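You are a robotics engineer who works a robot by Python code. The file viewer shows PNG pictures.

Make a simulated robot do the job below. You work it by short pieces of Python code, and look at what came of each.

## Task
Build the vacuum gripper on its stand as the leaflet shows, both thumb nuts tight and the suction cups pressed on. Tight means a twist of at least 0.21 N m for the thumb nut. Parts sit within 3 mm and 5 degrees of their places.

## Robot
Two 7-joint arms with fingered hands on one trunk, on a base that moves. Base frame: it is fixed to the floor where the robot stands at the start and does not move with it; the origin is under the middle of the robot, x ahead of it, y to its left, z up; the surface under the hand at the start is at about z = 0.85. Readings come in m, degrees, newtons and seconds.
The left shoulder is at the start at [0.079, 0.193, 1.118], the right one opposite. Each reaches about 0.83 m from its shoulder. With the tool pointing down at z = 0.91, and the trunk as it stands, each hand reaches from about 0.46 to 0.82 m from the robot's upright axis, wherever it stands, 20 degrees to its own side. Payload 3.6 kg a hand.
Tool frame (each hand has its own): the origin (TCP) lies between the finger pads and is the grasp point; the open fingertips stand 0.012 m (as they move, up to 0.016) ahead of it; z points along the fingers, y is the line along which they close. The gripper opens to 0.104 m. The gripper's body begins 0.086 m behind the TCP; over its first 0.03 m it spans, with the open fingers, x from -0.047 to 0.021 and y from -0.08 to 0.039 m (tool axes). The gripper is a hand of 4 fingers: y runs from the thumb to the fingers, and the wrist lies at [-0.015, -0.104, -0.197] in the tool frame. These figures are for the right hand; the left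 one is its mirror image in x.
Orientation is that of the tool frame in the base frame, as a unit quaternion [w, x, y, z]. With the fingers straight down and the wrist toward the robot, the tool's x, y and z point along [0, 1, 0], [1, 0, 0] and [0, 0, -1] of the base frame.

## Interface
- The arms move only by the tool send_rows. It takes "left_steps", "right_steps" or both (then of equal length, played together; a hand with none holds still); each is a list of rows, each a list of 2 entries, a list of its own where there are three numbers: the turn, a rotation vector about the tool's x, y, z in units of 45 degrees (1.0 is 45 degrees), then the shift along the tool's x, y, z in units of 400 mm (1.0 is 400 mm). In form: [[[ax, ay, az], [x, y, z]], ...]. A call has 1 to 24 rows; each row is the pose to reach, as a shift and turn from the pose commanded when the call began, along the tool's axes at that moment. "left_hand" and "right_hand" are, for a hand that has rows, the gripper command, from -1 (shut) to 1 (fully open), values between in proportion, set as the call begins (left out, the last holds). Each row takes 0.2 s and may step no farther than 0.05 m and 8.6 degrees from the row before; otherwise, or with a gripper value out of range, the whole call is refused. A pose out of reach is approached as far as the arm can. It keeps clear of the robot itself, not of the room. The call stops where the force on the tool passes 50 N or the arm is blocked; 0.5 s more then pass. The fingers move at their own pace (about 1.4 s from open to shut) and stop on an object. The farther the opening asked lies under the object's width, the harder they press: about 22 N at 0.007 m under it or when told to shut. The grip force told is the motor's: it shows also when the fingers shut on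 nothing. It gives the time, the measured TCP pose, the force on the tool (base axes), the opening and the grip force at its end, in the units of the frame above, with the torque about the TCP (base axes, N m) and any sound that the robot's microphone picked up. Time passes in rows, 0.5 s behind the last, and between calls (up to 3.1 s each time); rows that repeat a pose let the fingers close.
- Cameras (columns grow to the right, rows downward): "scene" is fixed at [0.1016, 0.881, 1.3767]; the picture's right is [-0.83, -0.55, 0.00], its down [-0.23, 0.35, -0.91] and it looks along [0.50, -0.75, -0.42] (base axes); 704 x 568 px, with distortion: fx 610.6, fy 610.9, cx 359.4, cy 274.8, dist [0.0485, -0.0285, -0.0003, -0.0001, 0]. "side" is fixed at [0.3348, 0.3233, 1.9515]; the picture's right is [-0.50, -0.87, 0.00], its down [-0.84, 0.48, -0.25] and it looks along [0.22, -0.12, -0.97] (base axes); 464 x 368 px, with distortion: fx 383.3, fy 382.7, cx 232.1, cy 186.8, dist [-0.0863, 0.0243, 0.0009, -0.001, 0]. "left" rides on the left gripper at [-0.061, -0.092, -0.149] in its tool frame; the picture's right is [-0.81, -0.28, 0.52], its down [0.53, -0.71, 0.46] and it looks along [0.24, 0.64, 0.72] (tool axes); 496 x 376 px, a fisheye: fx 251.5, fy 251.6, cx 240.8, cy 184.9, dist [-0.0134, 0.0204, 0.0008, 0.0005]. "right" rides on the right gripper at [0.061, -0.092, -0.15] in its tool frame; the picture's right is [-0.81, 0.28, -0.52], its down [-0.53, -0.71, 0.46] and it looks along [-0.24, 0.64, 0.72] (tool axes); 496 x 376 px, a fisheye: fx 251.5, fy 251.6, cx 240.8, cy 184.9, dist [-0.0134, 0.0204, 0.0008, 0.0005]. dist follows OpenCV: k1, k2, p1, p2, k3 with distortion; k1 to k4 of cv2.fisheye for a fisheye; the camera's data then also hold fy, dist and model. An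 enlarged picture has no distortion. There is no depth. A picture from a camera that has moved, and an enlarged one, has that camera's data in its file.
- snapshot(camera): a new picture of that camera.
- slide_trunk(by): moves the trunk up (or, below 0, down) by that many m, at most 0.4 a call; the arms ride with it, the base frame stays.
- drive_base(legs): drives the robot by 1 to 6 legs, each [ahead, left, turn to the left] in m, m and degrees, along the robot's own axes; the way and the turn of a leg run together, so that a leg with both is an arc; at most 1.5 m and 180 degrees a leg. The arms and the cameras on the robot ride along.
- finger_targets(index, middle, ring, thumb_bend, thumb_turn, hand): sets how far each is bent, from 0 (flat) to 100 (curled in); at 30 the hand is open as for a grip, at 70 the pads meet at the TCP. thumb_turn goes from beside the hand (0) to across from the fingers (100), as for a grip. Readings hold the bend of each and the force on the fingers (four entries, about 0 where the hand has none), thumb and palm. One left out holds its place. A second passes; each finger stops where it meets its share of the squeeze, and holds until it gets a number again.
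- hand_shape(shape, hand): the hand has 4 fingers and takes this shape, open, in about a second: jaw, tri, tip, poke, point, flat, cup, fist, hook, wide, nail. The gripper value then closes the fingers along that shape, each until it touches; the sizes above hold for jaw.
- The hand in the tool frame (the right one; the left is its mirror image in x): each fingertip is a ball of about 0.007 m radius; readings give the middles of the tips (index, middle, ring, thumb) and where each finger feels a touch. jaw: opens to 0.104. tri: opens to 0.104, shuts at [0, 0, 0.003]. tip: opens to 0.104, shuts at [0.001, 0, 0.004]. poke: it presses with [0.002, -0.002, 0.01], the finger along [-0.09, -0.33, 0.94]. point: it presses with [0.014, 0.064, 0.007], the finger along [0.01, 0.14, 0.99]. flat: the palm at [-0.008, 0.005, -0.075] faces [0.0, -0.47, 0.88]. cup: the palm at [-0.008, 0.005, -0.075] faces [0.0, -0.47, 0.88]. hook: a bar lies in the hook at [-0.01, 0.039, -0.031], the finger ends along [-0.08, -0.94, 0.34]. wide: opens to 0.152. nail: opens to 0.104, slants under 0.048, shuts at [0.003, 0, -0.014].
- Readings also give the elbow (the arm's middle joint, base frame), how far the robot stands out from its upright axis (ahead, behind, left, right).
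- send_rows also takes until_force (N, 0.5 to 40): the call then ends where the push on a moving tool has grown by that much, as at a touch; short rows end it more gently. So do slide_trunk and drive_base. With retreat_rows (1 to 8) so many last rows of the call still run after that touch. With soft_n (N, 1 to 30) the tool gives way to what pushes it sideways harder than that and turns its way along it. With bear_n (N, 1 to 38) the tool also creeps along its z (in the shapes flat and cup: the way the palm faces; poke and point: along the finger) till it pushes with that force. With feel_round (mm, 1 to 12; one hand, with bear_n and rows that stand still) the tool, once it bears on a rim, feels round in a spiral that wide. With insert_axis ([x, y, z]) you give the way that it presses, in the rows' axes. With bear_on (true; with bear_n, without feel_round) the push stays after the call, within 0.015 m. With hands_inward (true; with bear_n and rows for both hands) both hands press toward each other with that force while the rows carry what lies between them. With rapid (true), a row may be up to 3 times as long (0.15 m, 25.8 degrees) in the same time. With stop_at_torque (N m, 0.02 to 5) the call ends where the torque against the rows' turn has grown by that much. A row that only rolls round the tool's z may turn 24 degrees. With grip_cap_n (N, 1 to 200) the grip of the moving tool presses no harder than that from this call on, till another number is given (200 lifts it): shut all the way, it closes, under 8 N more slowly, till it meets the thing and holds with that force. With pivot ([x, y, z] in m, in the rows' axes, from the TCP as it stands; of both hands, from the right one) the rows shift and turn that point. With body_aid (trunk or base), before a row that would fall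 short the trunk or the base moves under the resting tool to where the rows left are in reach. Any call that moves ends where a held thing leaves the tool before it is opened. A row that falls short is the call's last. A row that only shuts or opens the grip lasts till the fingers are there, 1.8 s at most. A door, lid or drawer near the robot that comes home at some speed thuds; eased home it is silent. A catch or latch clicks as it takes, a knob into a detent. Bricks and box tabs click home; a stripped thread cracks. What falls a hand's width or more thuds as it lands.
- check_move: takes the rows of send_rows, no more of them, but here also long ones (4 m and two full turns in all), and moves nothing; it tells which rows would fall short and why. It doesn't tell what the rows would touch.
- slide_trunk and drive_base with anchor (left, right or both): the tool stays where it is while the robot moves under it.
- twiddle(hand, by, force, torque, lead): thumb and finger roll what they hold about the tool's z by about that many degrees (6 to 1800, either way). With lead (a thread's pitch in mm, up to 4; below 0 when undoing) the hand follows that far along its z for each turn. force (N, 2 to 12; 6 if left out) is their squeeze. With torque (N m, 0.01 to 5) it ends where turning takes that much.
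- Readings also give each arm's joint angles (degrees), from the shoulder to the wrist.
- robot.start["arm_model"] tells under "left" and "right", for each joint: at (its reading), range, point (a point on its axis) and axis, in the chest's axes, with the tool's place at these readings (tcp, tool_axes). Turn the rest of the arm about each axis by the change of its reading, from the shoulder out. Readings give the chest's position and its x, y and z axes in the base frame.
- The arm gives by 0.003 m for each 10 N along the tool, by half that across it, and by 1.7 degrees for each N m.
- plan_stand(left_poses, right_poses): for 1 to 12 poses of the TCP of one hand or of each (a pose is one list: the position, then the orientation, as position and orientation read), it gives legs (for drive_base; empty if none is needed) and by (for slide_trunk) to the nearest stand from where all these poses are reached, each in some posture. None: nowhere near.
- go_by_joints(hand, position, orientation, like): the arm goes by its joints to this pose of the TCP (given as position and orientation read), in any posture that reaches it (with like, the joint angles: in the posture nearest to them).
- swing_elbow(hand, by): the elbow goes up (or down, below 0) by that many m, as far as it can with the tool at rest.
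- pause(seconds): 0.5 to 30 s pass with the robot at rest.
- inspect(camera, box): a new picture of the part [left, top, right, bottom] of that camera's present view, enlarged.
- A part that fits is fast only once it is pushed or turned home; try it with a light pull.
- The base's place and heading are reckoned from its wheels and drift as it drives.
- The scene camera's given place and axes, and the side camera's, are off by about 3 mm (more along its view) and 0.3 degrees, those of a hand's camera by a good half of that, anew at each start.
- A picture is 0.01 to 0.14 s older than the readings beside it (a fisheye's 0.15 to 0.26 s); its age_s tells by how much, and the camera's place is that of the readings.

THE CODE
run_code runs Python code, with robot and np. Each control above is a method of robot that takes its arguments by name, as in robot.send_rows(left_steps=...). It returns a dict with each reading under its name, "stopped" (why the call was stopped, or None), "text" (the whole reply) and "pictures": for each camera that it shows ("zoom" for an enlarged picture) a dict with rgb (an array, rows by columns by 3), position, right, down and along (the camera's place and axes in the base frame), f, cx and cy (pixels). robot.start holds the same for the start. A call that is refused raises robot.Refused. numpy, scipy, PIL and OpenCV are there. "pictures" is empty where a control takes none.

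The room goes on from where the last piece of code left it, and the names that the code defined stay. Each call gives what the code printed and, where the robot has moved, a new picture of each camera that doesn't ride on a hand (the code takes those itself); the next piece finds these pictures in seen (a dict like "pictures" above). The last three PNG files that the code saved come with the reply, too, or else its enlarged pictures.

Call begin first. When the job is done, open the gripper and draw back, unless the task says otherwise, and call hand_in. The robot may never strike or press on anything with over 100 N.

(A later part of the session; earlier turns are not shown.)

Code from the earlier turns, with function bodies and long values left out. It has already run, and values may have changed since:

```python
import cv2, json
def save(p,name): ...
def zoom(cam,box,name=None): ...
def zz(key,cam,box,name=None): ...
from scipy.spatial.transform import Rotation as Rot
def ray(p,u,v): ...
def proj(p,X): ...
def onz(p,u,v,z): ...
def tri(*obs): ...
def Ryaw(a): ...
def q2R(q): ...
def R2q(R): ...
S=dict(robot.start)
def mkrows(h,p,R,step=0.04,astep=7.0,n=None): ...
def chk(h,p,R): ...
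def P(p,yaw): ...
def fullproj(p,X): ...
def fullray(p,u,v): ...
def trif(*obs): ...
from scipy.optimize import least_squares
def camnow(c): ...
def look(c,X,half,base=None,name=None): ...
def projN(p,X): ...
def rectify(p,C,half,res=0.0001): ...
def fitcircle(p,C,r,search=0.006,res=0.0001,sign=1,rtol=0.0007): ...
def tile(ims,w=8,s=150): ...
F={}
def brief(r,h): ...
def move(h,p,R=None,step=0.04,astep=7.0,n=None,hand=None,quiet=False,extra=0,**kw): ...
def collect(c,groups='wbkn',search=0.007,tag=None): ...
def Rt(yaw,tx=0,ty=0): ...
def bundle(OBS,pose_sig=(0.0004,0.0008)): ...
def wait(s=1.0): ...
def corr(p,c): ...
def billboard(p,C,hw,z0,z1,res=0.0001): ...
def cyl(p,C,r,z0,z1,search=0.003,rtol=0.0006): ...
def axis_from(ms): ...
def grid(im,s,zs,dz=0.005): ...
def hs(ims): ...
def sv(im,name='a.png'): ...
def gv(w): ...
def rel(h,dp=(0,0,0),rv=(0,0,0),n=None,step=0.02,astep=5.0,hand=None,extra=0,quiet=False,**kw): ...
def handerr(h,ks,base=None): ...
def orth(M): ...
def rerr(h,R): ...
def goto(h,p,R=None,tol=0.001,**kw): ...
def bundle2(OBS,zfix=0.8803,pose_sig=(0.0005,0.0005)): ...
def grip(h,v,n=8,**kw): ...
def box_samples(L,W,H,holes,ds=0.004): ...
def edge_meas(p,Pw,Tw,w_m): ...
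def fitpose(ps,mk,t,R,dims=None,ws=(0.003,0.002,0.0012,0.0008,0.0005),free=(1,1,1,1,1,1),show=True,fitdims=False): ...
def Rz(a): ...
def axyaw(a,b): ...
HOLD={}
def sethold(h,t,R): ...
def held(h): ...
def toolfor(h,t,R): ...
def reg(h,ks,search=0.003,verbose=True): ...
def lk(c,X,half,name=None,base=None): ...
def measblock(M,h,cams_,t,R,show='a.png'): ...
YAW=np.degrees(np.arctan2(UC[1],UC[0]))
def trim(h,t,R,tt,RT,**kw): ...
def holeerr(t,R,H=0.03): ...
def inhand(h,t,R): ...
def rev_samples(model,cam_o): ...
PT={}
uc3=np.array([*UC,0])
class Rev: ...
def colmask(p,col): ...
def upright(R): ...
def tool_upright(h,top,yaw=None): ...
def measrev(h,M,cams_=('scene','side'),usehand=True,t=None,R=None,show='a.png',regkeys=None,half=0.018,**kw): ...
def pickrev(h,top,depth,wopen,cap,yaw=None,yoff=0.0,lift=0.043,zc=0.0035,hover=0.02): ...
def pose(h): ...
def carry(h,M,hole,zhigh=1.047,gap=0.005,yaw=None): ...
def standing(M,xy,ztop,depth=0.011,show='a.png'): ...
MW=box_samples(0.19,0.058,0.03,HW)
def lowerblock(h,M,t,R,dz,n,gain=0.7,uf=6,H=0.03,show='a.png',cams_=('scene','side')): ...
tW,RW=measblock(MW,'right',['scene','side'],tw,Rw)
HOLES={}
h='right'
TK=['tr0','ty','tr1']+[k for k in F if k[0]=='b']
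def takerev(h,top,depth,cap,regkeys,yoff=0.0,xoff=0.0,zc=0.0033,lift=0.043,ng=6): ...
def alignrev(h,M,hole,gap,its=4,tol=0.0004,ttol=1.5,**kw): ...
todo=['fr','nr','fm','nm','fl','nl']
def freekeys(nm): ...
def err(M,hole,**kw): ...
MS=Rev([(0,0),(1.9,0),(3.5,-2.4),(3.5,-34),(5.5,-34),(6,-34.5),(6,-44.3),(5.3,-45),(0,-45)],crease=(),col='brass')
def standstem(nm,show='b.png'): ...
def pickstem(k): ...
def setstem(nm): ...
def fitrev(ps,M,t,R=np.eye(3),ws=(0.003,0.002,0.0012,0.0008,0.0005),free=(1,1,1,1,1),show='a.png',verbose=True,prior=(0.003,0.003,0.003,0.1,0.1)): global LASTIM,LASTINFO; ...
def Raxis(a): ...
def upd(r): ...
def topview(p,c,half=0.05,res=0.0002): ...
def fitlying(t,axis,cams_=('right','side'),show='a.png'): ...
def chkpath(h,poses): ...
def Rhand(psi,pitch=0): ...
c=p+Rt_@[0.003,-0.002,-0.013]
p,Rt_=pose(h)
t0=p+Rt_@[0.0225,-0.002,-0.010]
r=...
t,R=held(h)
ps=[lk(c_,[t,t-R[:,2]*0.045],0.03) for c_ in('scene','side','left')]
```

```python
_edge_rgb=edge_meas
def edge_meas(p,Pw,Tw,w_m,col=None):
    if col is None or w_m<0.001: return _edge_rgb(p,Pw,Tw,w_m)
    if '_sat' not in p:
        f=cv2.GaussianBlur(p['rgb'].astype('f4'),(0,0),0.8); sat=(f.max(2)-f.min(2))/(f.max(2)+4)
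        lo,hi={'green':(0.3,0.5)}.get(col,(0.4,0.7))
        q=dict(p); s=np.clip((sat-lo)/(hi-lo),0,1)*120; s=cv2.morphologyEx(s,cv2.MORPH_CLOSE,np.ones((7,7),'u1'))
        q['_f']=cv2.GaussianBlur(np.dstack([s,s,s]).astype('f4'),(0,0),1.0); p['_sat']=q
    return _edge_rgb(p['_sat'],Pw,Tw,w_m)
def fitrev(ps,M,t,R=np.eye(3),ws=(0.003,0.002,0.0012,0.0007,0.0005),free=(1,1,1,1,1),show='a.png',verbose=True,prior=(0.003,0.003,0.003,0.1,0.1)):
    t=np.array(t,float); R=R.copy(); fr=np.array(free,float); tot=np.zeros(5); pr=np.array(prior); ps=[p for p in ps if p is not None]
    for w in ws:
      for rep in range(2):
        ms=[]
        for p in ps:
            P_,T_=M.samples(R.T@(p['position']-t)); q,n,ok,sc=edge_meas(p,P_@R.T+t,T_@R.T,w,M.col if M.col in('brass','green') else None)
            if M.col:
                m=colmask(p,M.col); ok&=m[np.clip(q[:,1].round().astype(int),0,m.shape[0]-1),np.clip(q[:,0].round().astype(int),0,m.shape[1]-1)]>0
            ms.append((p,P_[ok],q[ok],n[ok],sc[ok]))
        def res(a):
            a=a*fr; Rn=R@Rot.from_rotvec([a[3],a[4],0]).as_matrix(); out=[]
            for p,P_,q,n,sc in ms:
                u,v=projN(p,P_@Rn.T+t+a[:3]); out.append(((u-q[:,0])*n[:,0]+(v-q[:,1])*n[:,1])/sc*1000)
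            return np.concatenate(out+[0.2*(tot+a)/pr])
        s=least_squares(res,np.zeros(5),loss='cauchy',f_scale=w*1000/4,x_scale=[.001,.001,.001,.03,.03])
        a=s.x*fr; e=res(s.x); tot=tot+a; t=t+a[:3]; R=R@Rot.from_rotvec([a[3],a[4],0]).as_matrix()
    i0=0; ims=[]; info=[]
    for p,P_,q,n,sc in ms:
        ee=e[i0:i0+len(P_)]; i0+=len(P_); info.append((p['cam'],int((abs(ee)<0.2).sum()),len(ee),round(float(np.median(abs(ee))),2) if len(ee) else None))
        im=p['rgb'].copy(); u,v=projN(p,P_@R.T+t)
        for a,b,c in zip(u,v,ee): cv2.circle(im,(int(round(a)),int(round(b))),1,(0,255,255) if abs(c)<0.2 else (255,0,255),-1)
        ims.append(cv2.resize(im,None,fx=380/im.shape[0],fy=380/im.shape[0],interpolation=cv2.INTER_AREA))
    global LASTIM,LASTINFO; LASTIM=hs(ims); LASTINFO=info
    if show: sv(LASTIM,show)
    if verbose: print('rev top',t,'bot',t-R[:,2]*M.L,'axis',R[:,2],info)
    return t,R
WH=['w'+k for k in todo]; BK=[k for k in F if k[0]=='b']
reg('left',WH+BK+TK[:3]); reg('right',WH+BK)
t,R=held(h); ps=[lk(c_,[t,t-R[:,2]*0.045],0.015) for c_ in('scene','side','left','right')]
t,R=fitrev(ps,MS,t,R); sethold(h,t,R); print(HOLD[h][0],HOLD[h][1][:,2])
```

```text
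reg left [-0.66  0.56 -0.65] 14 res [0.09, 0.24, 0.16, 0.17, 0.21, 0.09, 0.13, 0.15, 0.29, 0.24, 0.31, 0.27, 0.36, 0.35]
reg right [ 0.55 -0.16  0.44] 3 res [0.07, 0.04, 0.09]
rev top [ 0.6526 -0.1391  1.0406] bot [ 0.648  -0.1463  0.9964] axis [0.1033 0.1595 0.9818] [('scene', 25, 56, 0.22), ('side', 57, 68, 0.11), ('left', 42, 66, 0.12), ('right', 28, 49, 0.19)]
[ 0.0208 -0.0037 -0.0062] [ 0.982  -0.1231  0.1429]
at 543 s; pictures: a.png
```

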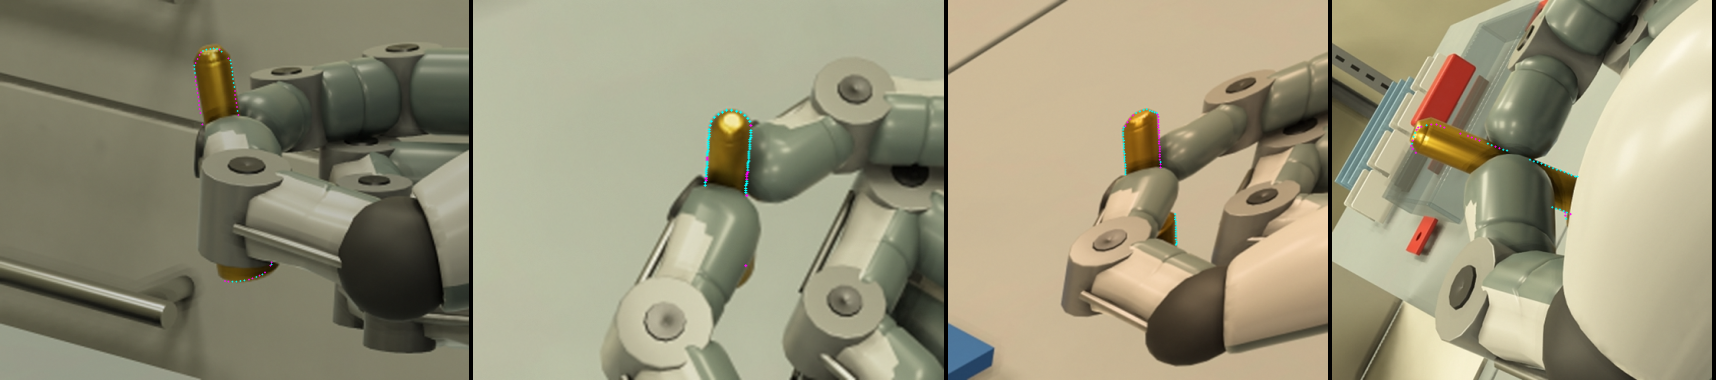

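```python
nm='nr'; hole=HOLES[nm]
Rh=Rhand(2); Rh=upright(Rh@HOLD[h][1])@Rh
pt=hole+[0,0,0.012+MS.L]-Rh@HOLD[h][0]
print(chkpath(h,[([0.60,-0.08,1.06],Rh),([pt[0],pt[1],1.06],Rh),(pt,Rh),(pt-[0,0,0.025],Rh)]))
r=move(h,[0.60,-0.08,1.06],Rh,step=0.015,astep=3)
if not r['stopped']: r=move(h,[pt[0],pt[1],1.06],Rh,step=0.015)
wait(0.6)
if not r['stopped']: r=move(h,pt,Rh,step=0.005,until_force=4)
wait(1); print(S.get('right_touch'),S['right_grip_width'],S['right_joint angles'],S['right_elbow'])
def err4(M,hole,cs=('scene','side','left','right'),**kw):
    if 'left' in cs: reg('left',[k for k in WH if k!='w'+nm]+BK+TK[:3],verbose=False)
    if 'right' in cs: reg('right',BK,verbose=False)
    t,R=held(h); ps=[lk(c_,[t,t-R[:,2]*0.045],0.015) for c_ in cs]
    t,R=fitrev(ps,M,t,R,verbose=False,**kw); sethold(h,t,R); e=t-R[:,2]*M.L-hole
    print('   t',S['t'],'bottom err',np.round(e*1000,2),'tilt',np.round(np.degrees(R[:2,2]),1),LASTINFO); return e,t,R
e,t,R=err4(MS,hole)
sv(hs([lk('scene',[hole+[0,0,0.02]],0.08)['rgb'],lk('side',[hole+[0,0,0.02]],0.08)['rgb']]),'b.png')
```

```text
every row is in reach
right fingertips at the last pose, as now bent (base frame): [[0.566, 0.047, 0.971], [0.524, 0.056, 0.953], [0.52, 0.06, 0.937], [0.564, 0.062, 0.972]]
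right t=544.6 stop=None p=[ 0.6011 -0.0794  1.0593] F=[-0.4, 0.7, -1.0] T=[0.02, -0.02, 0.0] w=0.0019 gf=4.9 err 1.1mm 0.33deg
right t=546.8 stop=None p=[0.5783 0.0527 1.0596] F=[0.0, -0.1, -0.1] T=[0.01, 0.01, 0.02] w=0.0019 gf=5.0 err 1.0mm 0.40deg
right t=550.5 stop=None p=[0.5791 0.0531 0.9977] F=[-0.6, 0.2, 0.5] T=[-0.01, 0.01, 0.0] w=0.0012 gf=3.4 err 1.4mm 0.30deg
[[0.0035, 0.0, -0.0127], None, [-0.0332, 0.022, -0.0292], [0.0043, -0.0043, -0.0114]] 0.0 [75.8, -8.7, -69.7, 83.8, -58.8, -110.4, 173.1] [0.2993, -0.1191, 0.9136]
   t 551.6 bottom err [ 0.79  4.81 12.66] tilt [-5.4 -8.4] [('scene', 56, 66, 0.13), ('side', 9, 37, 0.25), ('left', 46, 60, 0.07), ('right', 22, 48, 0.23)]
at 552 s; pictures: scene, side, a.png, b.png
```

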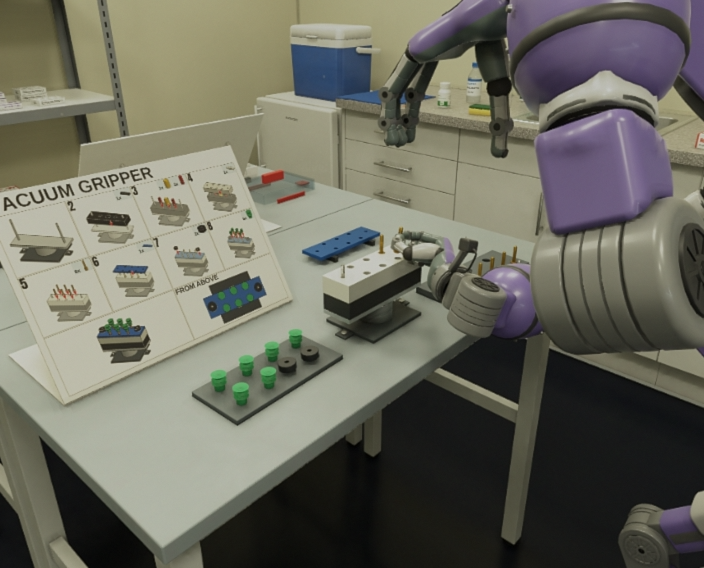

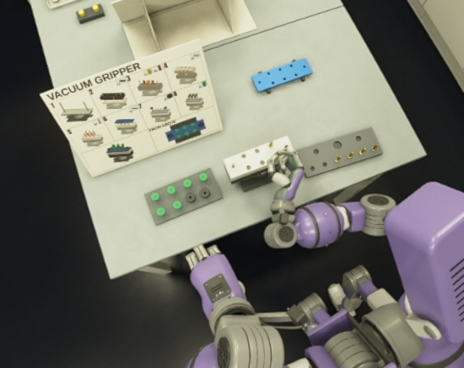

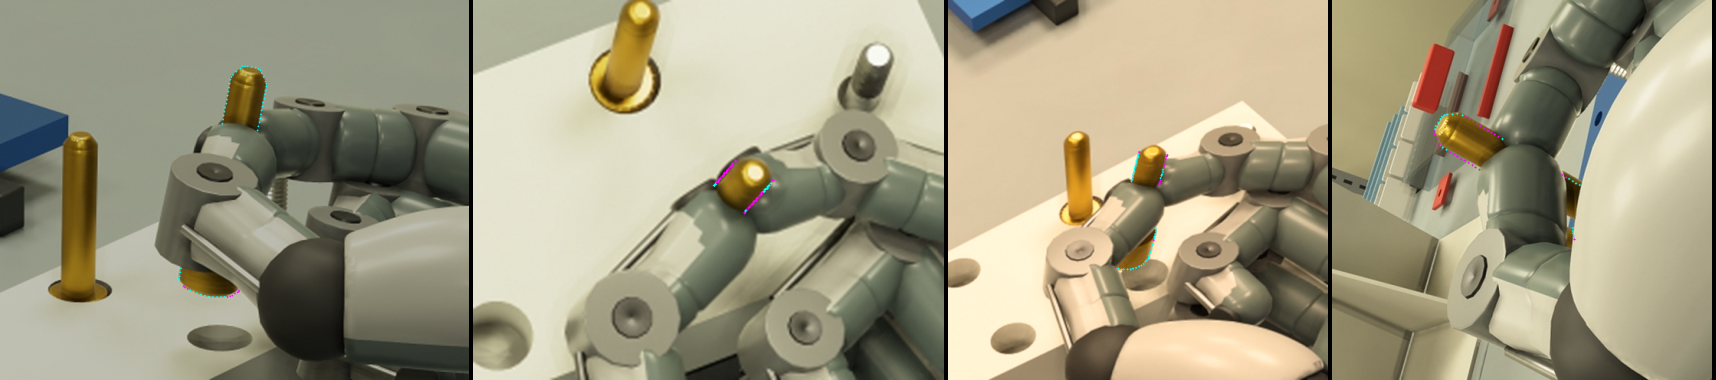

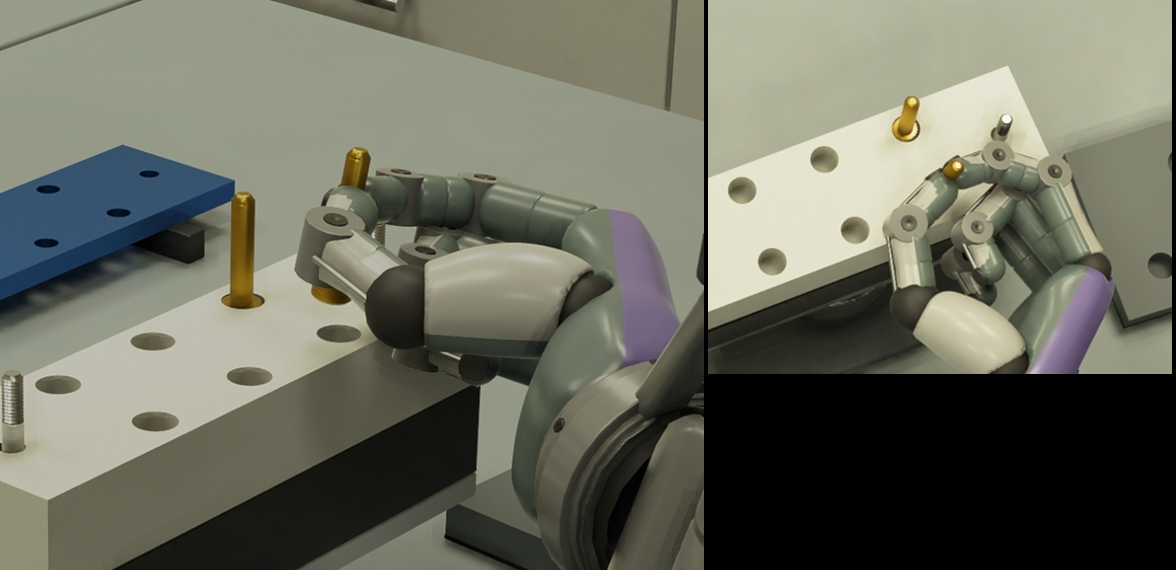

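```python
bot=t-R[:,2]*MS.L
r=trim(h,bot,R,hole+[-0.002,0,0.016],upright(R)@R,n=6); wait(1); print(S.get('right_touch'),S['right_grip_width'],S['right_joint angles'],S['right_fingertips'],S['right_finger forces'])
e,t,R=err4(MS,hole)
Rc=upright(R)@pose(h)[1]; print(Rc.T)
for dpsi in(0,-8,-16):
    Rh=Rz(dpsi)@Rc; pt=hole+[0,0,MS.L]-Rh@HOLD[h][0]
    print(dpsi,chkpath(h,[(pt+[0,0,0.014],Rh),(pt-[0,0,0.008],Rh)]))
```

```text
right t=553.2 stop=None p=[0.5802 0.0518 1.0009] F=[0.7, 0.6, -0.1] T=[0.0, -0.01, -0.04] w=0.0 gf=5.1
[[0.0025, -0.0008, -0.0113], None, None, [0.0031, -0.0043, -0.012]] 0.0 [81.2, -6.3, -74.6, 86.4, -52.0, -115.2, 164.8] [[0.0039, 0.0033, -0.0142], [-0.0088, -0.0029, -0.0568], [-0.0244, -0.005, -0.0643], [0.0027, -0.0086, -0.0155]] [5.0, 0.1, 0.1, 0.0, 5.0, 0.0]
   t 554.2 bottom err [-0.69 -2.09 15.82] tilt [-1.8  5.8] [('scene', 25, 32, 0.13), ('side', 32, 49, 0.12), ('left', 70, 87, 0.09), ('right', 11, 28, 0.29)]
[[-0.0151 -0.0873  0.9961]
 [ 0.0365 -0.9956 -0.0867]
 [ 0.9992  0.035   0.0182]]
0 every row is in reach
right fingertips at the last pose, as now bent (base frame): [[0.567, 0.047, 0.979], [0.524, 0.053, 0.966], [0.517, 0.056, 0.95], [0.564, 0.058, 0.979]]
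-8 every row is in reach
right fingertips at the last pose, as now bent (base frame): [[0.566, 0.048, 0.979], [0.524, 0.059, 0.966], [0.518, 0.063, 0.95], [0.565, 0.059, 0.979]]
-16 every row is in reach
right fingertips at the last pose, as now bent (base frame): [[0.565, 0.048, 0.979], [0.525, 0.065, 0.966], [0.52, 0.07, 0.95], [0.566, 0.059, 0.979]]
at 554 s; pictures: scene, side, a.png
```

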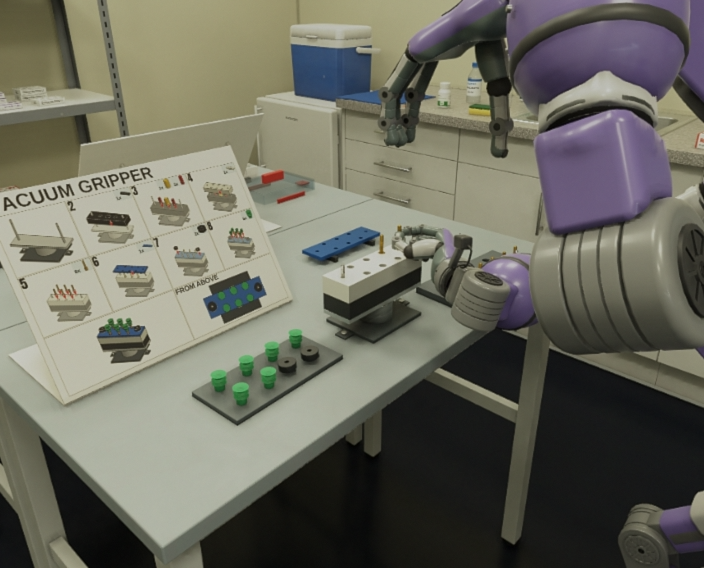

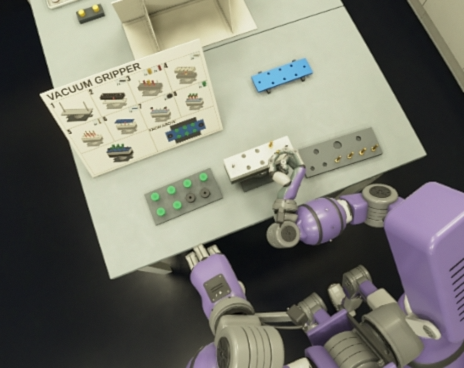

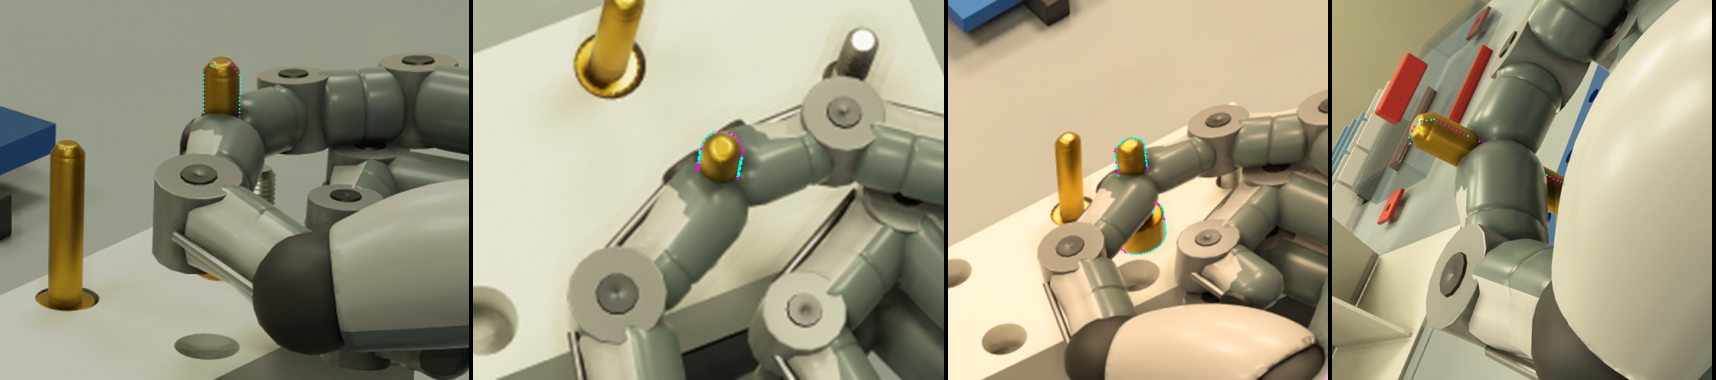

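```python
def partrot(R,g): return Rot.from_rotvec(Rot.from_matrix(upright(R)).as_rotvec()*g).as_matrix()
bot=t-R[:,2]*MS.L
r=trim(h,bot,R,hole+[0,0,0.012],Rz(-14)@partrot(R,0.7)@R,n=10,until_force=4); wait(1); print(S.get('right_touch'),S['right_joint angles'])
e,t,R=err4(MS,hole)
if not r['stopped']:
    r=rel(h,[-e[0],-e[1],0.0035-e[2]],n=7,until_force=3); wait(1); print(S.get('right_touch'))
    e,t,R=err4(MS,hole)
```

```text
right t=556.5 stop=None p=[0.579  0.0491 0.9952] F=[0.1, 0.2, -0.9] T=[0.0, -0.01, -0.01] w=0.0 gf=5.5
[[0.0035, -0.0013, -0.0112], None, None, [0.0045, -0.0031, -0.0118]] [75.6, -19.1, -61.6, 70.2, -66.0, -115.9, 165.3]
   t 557.5 bottom err [-1.26 -0.81 11.65] tilt [-0.1  2.6] [('scene', 30, 35, 0.09), ('side', 44, 61, 0.1), ('left', 59, 93, 0.11), ('right', 27, 28, 0.06)]
right t=559.2 stop=None p=[0.5825 0.05   0.987 ] F=[-0.3, -0.2, -0.2] T=[-0.02, -0.03, -0.01] w=0.0 gf=5.6
[[0.0027, -0.0005, -0.0105], None, None, [0.0047, -0.0041, -0.0123]]
   t 560.2 bottom err [0.96 0.65 3.19] tilt [0.1 1.8] [('scene', 32, 37, 0.07), ('side', 40, 62, 0.13), ('left', 69, 91, 0.12), ('right', 11, 29, 0.34)]
at 560 s; pictures: scene, side, a.png
```

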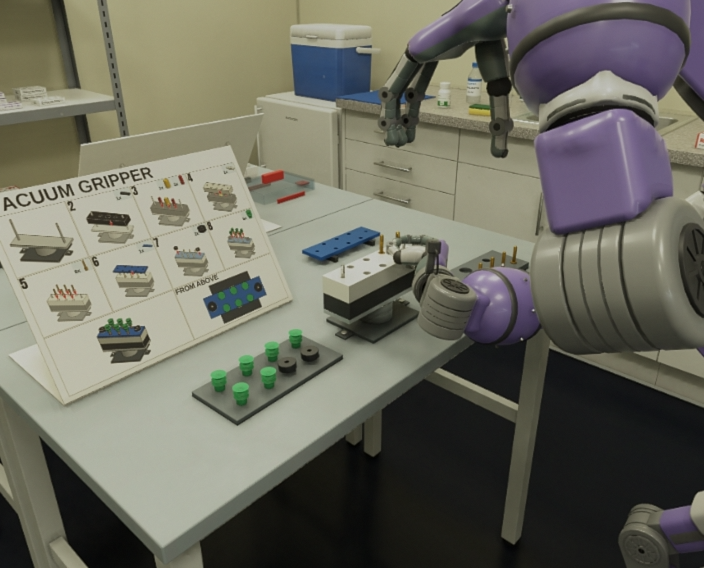

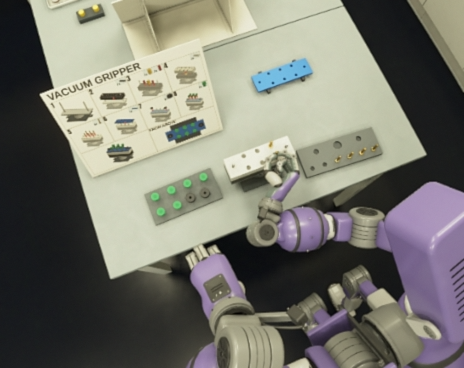

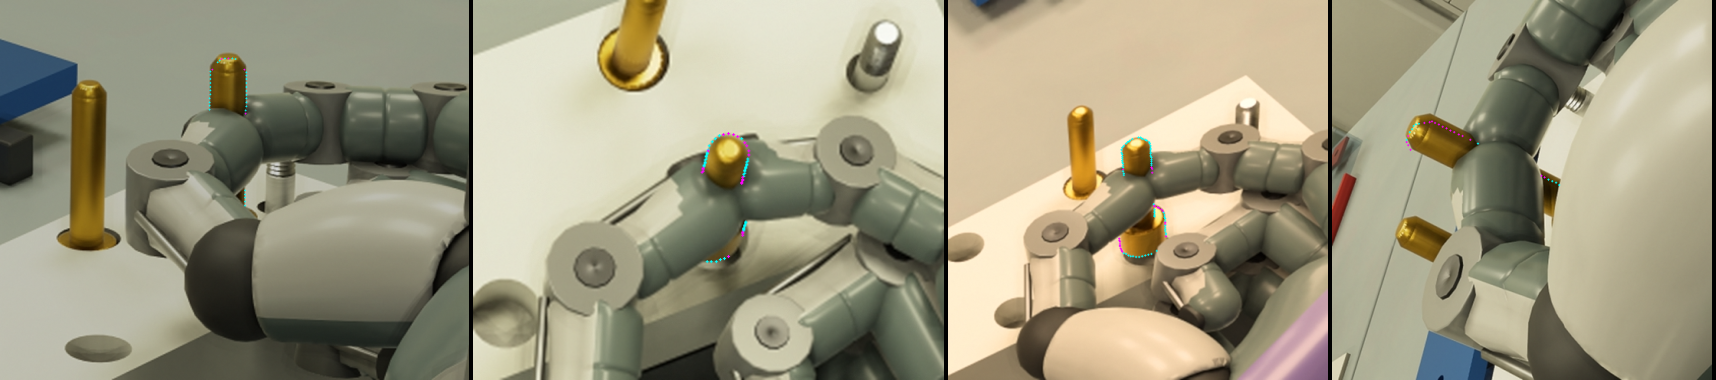

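```python
cs=('scene','side','left')
for i in range(6):
    e,t,R=err4(MS,hole,cs,ws=(0.002,0.0012,0.0007,0.0005))
    if np.hypot(*e[:2])<0.00045 and e[2]<0.0025: break
    rel(h,[-e[0]*0.75,-e[1]*0.75,0.0013-e[2]],n=1,quiet=True); wait(0.8)
else: raise Exception('no')
r=rel(h,[-e[0]*0.5,-e[1]*0.5,-0.0035-e[2]],n=6,until_force=3); wait(0.6); print(S.get('right_touch'))
e,t,R=err4(MS.upto(0.04),hole,cs,ws=(0.002,0.0012,0.0007,0.0005))
```

```text
t 560.2 bottom err [0.97 0.67 3.2 ] tilt [0.1 1.8] [('scene', 32, 38, 0.08), ('side', 40, 61, 0.13), ('left', 64, 91, 0.09)]
   t 561.4 bottom err [0.19 0.02 2.16] tilt [0.1 1.9] [('scene', 33, 38, 0.09), ('side', 46, 59, 0.09), ('left', 65, 94, 0.1)]
right t=562.8 stop=None p=[0.5808 0.0492 0.9797] F=[0.8, -0.8, 0.2] T=[0.04, 0.02, 0.0] w=0.0 gf=5.4
[[0.0029, -0.0012, -0.0114], None, None, [0.0033, -0.0038, -0.0122]]
   t 563.4 bottom err [ 0.92 -0.84 -3.51] tilt [-1.2  3.5] [('scene', 36, 45, 0.11), ('side', 37, 52, 0.11), ('left', 47, 64, 0.07)]
at 563 s; pictures: scene, side, a.png
```

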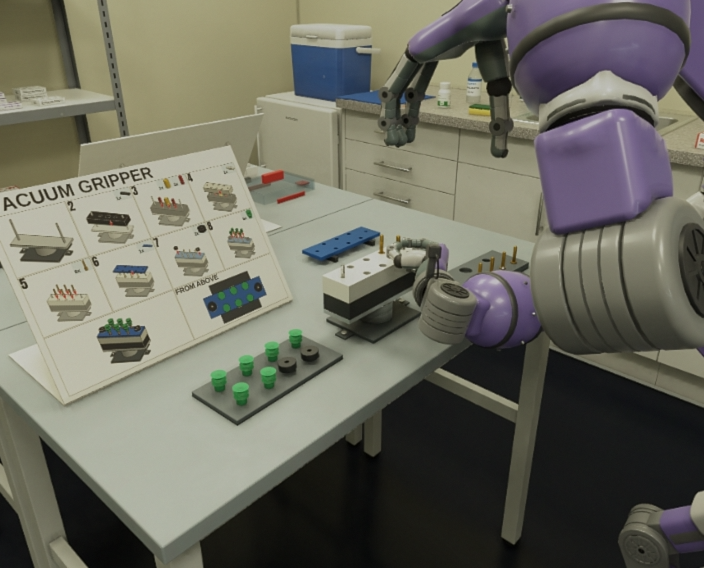

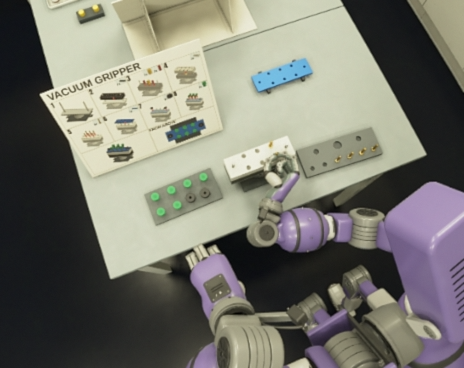

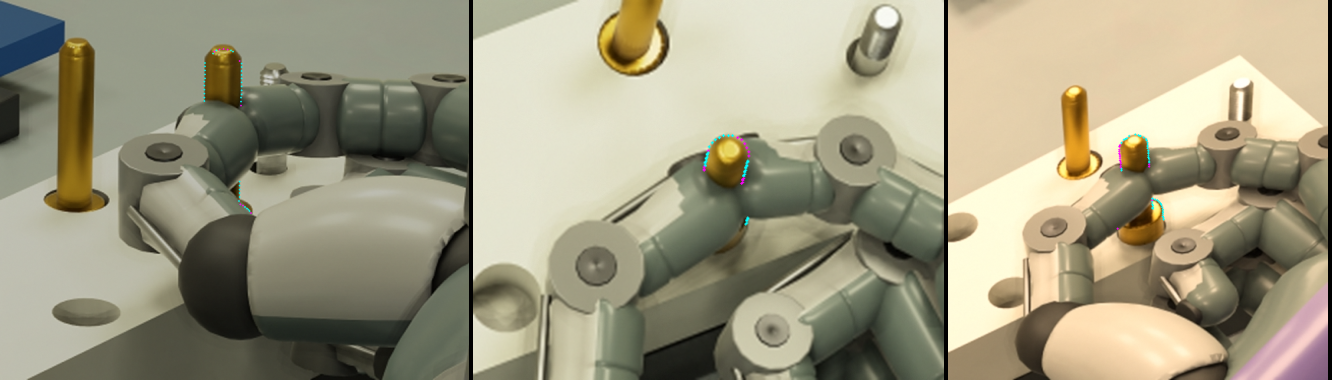

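```python
r=rel(h,[0,-0.0008,-0.0065],n=8,until_force=3); wait(0.6); print(S.get('right_touch'))
e,t,R=err4(MS.upto(0.033),hole,cs,ws=(0.002,0.0012,0.0007,0.0005),show='b.png')
if e[2]<-0.007:
    grip(h,gv(0.02),n=5); print(S['right_fingertips'],S.get('right_touch'))
    r=rel(h,-uc3*0.004+[0,0,0.045],n=12,until_force=3); print(S.get('right_touch'))
    if not r['stopped']:
        rel(h,[-0.005,-0.03,0.04],step=0.015); wait(0.6)
        t=standstem('nr',show='a.png')
```

```text
right t=565.3 stop=None p=[0.5808 0.0493 0.9738] F=[-0.4, 0.0, -0.3] T=[0.02, -0.03, -0.02] w=0.0 gf=5.0
[[0.0031, -0.0011, -0.0115], None, None, [0.0035, -0.004, -0.0123]]
   t 565.9 bottom err [  0.94  -1.29 -10.5 ] tilt [-1.   2.7] [('scene', 31, 40, 0.09), ('side', 29, 46, 0.13), ('left', 34, 51, 0.08)]
right t=567.9 stop=None p=[0.5808 0.0494 0.9739] F=[0.1, 0.6, 0.1] T=[0.01, -0.04, 0.01] w=0.0199 gf=0.1 ff [0.0, 0.0, 0.0, 0.0, 0.0, 0.1]
[[0.0023, 0.0165, -0.0134], [-0.0088, -0.0036, -0.0467], [-0.025, -0.0079, -0.0549], [0.0028, -0.0174, -0.0143]] None
right t=570.7 stop=None p=[0.5765 0.0494 1.02  ] F=[0.4, 0.0, 0.1] T=[-0.02, 0.0, -0.03] w=0.0199 gf=0.0
None
right t=571.9 stop=None p=[0.5711 0.0203 1.058 ] F=[0.4, -1.2, -1.3] T=[0.01, -0.01, -0.03] w=0.0199 gf=0.1
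nr top rel hole [ 1.25 -1.61 32.75] tilt [ 0.1 -0.1] [('scene', 83, 83, 0.08), ('side', 31, 36, 0.03)]
at 573 s; pictures: scene, side, b.png, a.png
```

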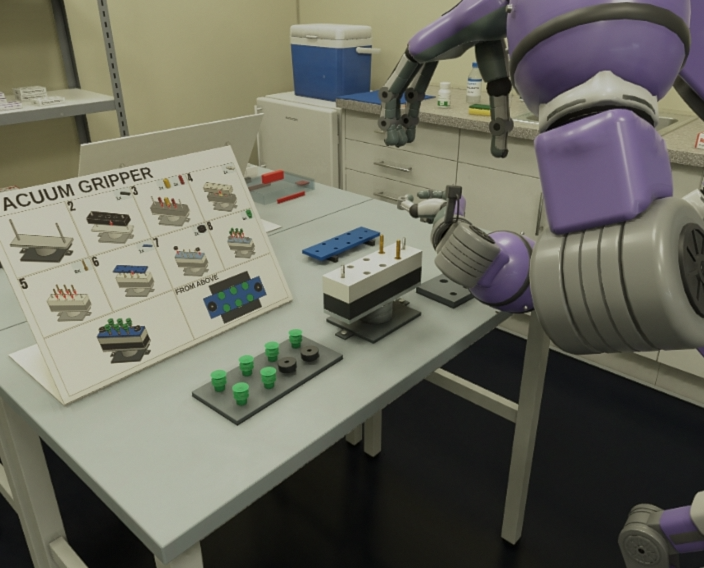

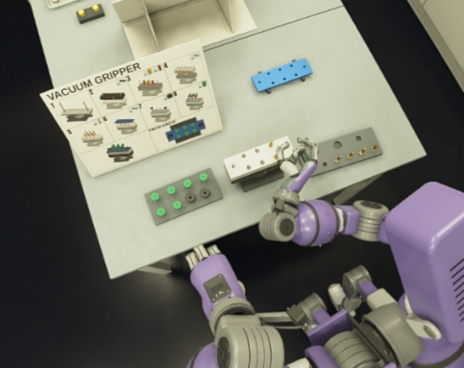

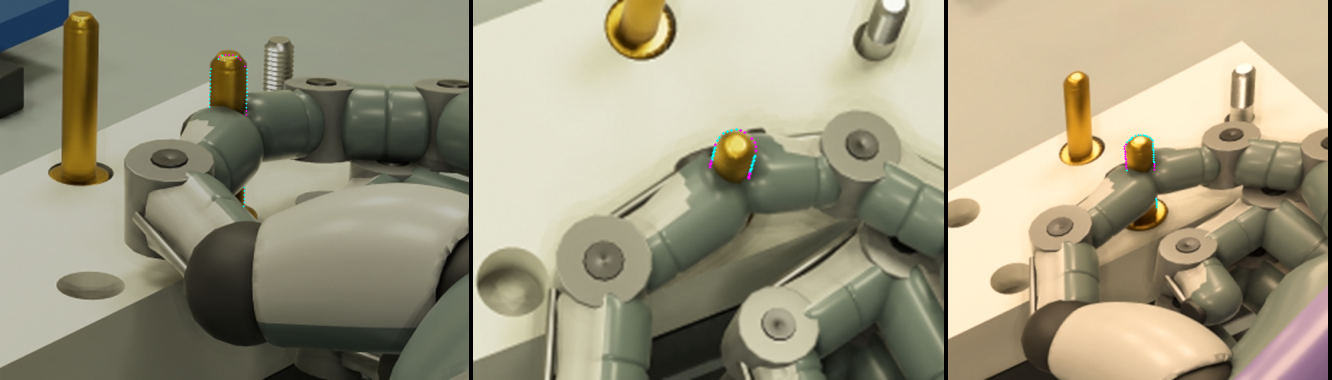

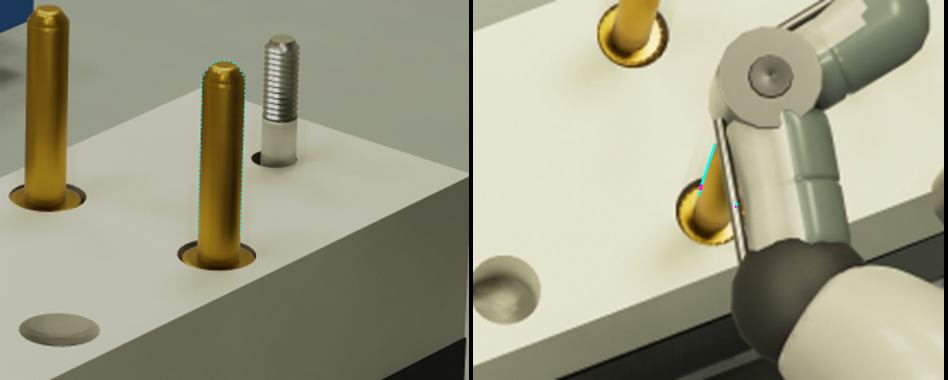

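```python
todo.remove('nr'); WH=['w'+k for k in todo]
move(h,[0.62,-0.10,1.07],Rhand(10),step=0.02,astep=4)
print(chkpath(h,[([0.64,-0.14,1.05],Ryaw(20)),([0.52,-0.13,1.0],Ryaw(YAW))]))
move(h,[0.64,-0.14,1.05],20,astep=5); print(S['right_joint angles'])
upd(robot.hand_shape(shape='tip',hand=h))
move(h,[0.52,-0.13,1.02],YAW,hand=gv(0.018)); wait(0.6); print(S['right_joint angles'],S['right_elbow'])
standstem('nr',show=False); standstem('fr',show=False)
```

```text
right t=574.4 stop=None p=[ 0.6203 -0.0988  1.0735] F=[-0.3, 0.8, 0.3] T=[-0.02, -0.02, -0.01] w=0.0199 gf=0.0 err 2.9mm 0.42deg
every row is in reach
right fingertips at the last pose, as now bent (base frame): [[0.537, -0.131, 1.011], [0.514, -0.139, 1.045], [0.509, -0.155, 1.053], [0.502, -0.125, 1.013]]
right t=580.3 stop=None p=[ 0.6389 -0.141   1.0507] F=[0.1, -0.5, -0.1] T=[-0.03, 0.01, 0.01] w=0.0199 gf=0.2 err 1.0mm 0.14deg
[114.2, 34.0, -53.9, 84.1, 64.5, -86.8, 21.3]
right t=582.7 stop=None p=[ 0.5199 -0.1303  1.0195] F=[0.3, 0.3, -0.6] T=[-0.01, 0.01, -0.02] w=0.0256 gf=0.1 err 0.7mm 0.33deg
[113.1, 41.0, -60.4, 119.1, 57.4, -106.9, 72.0] [0.3297, -0.3782, 1.0983]
nr top rel hole [ 0.16  0.09 33.43] tilt [-2.  3.] [('scene', 81, 83, 0.09), ('side', 54, 81, 0.11)]
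fr top rel hole [ 1.03  0.39 33.36] tilt [-2.1  2.9] [('scene', 80, 83, 0.09), ('side', 68, 80, 0.1)]
at 583 s; pictures: scene, side, 1609_zoom.png, 1610_zoom.png, 1611_zoom.png
```

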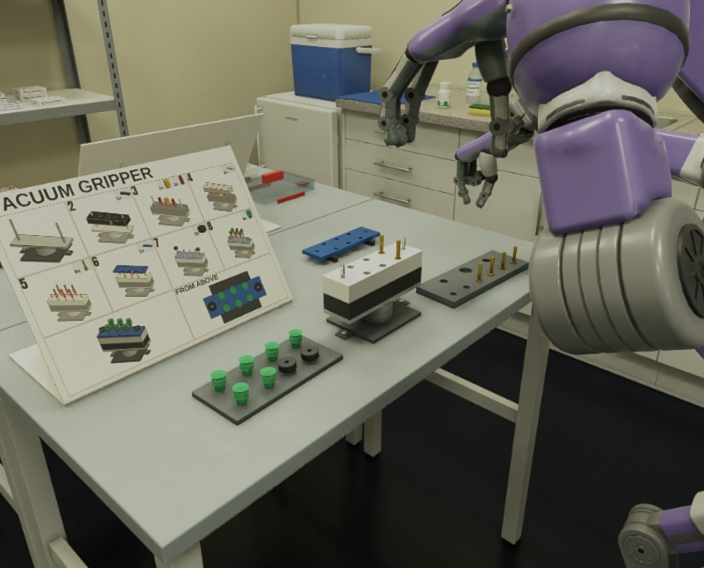

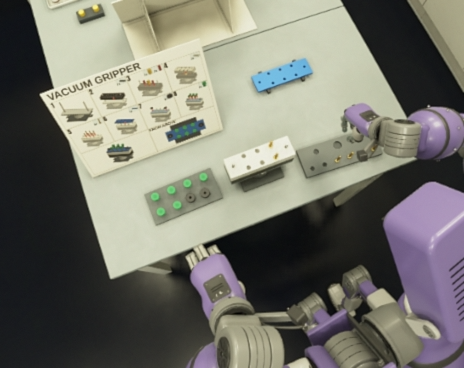

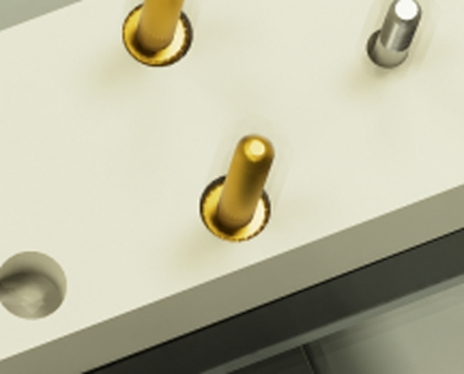

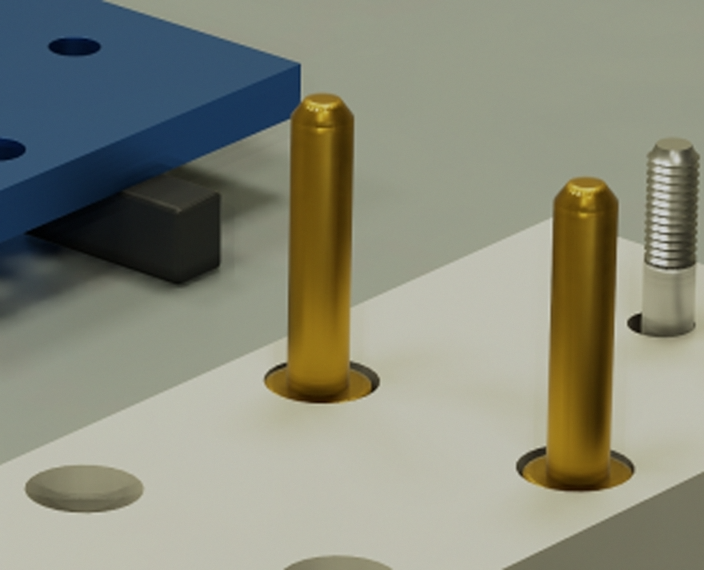

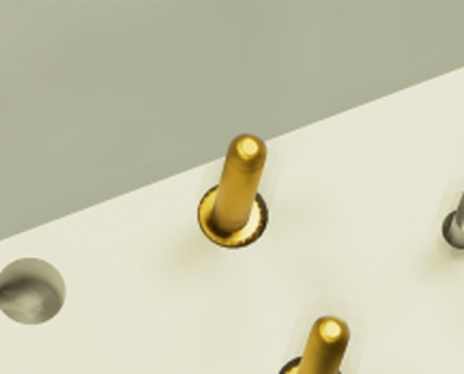

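```python
def updwhite():
    global tW,RW
    tW,RW=measblock(MW,'right',['scene','side'],tW,RW,show=False)
    for nm,(x,y) in {'fr':(.04,.018),'nr':(.04,-.018),'fm':(0,.018),'nm':(0,-.018),'fl':(-.04,.018),'nl':(-.04,-.018)}.items():
        HOLES[nm]=tW+RW@[x,y,0]+[-0.00013,0,0]; F['w'+nm][0]=HOLES[nm].copy()
    print(holeerr(tW,RW))
updwhite()
def pickstem(k,cap=3):
    move(h,[*PT[k][:2],0.965],YAW,hand=gv(0.018),quiet=True)
    move(h,PT[k]+[0,0,0.019],YAW,quiet=True,step=0.015); wait(0.8)
    reg(h,TK,verbose=False)
    ps=[lk(c,[PT[k],PT[k]-[0,0,0.036]],0.012) for c in('scene','right','side')]
    t,R=fitrev(ps,MS.upto(0.036),PT[k],show=False,ws=(0.0015,0.0009,0.0005),free=(1,1,1,0,0))
    assert np.linalg.norm(t-PT[k])<0.002
    PT[k]=t
    p,Rt_=pose(h); g=t+Rt_@[-0.0006,0.0004,0]+[0,0,-0.009+0.0033]
    d=g-p; rel(h,[d[0],d[1],d[2]*0.3],n=2,quiet=True); r=rel(h,[0,0,d[2]*0.7],n=5,until_force=5,quiet=True); assert not r['stopped']
    for i in range(7):
        wait(0.7); reg(h,TK,verbose=False); d=g-pose(h)[0]; dt=Rt_.T@d; print('  grasp err (tool)',np.round(-dt*1000,2))
        if abs(dt[0])<0.0003 and abs(dt[1])<0.0008: break
        rel(h,d*0.8,n=1,quiet=True)
    sethold(h,t,np.eye(3))
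    grip(h,-1,n=8,grip_cap_n=cap); print(S[h+'_fingertips'][0],S[h+'_fingertips'][3],S.get(h+'_touch'))
    rel(h,[0,0,0.003],n=2,quiet=True)
    for i in range(3):
        wait(1.5); t,R=measrev(h,MS.upto(0.038),regkeys=TK,half=0.014,show='c.png',verbose=False); c=HOLD[h][0]-HOLD[h][1][:,2]*0.009
        print('  at pinch (tool)',np.round(c*1000,2),'tilt',np.round(np.degrees(R[:2,2]),1),S[h+'_grip_width'],S[h+'_finger forces'][0],S.get(h+'_touch'))
pickstem('s2')
```

```text
fit [0.5937 0.0896 0.9585] eul zyx [-98.33  -0.04   0.01] [('scene', 379, 0.054), ('side', 346, 0.145)] 
{'R': [0.61, 0.21, -51.43], 'L': [0.4, 0.27, -51.54]}
rev top [ 0.4922 -0.1287  0.9007] bot [ 0.4922 -0.1287  0.8557] axis [0. 0. 1.] [('scene', 107, 113, 0.09), ('right', 89, 96, 0.03), ('side', 76, 99, 0.15)]
  grasp err (tool) [ 0.13  0.19 -0.3 ]
right t=591.6 stop=None p=[ 0.4934 -0.1293  0.8966] F=[-0.1, 0.3, 0.3] T=[0.01, 0.0, 0.0] w=0.0 gf=2.8 ff [3.7, 0.1, 0.1, 0.0, 4.0, 0.0]
[0.0014, 0.0086, 0.0053] [0.0005, -0.009, 0.0043] [[-0.0002, 0.0039, 0.0039], None, None, [0.0, -0.0037, 0.0035]]
  at pinch (tool) [0.48 1.39 4.84] tilt [3.2 0.1] 0.0 3.8 [[0.0007, 0.0037, 0.0041], None, None, [0.0012, -0.0017, 0.0041]]
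  at pinch (tool) [1.4  0.96 4.29] tilt [4.4 0.1] 0.0 3.5 [[0.0012, 0.0044, 0.0051], None, None, [0.0012, -0.0034, 0.0041]]
  at pinch (tool) [0.98 1.11 4.36] tilt [4.7 0.2] 0.0005 3.4 [[0.0009, 0.0042, 0.0032], None, None, [0.001, -0.002, 0.0039]]
at 597 s; pictures: scene, side, c.png
```

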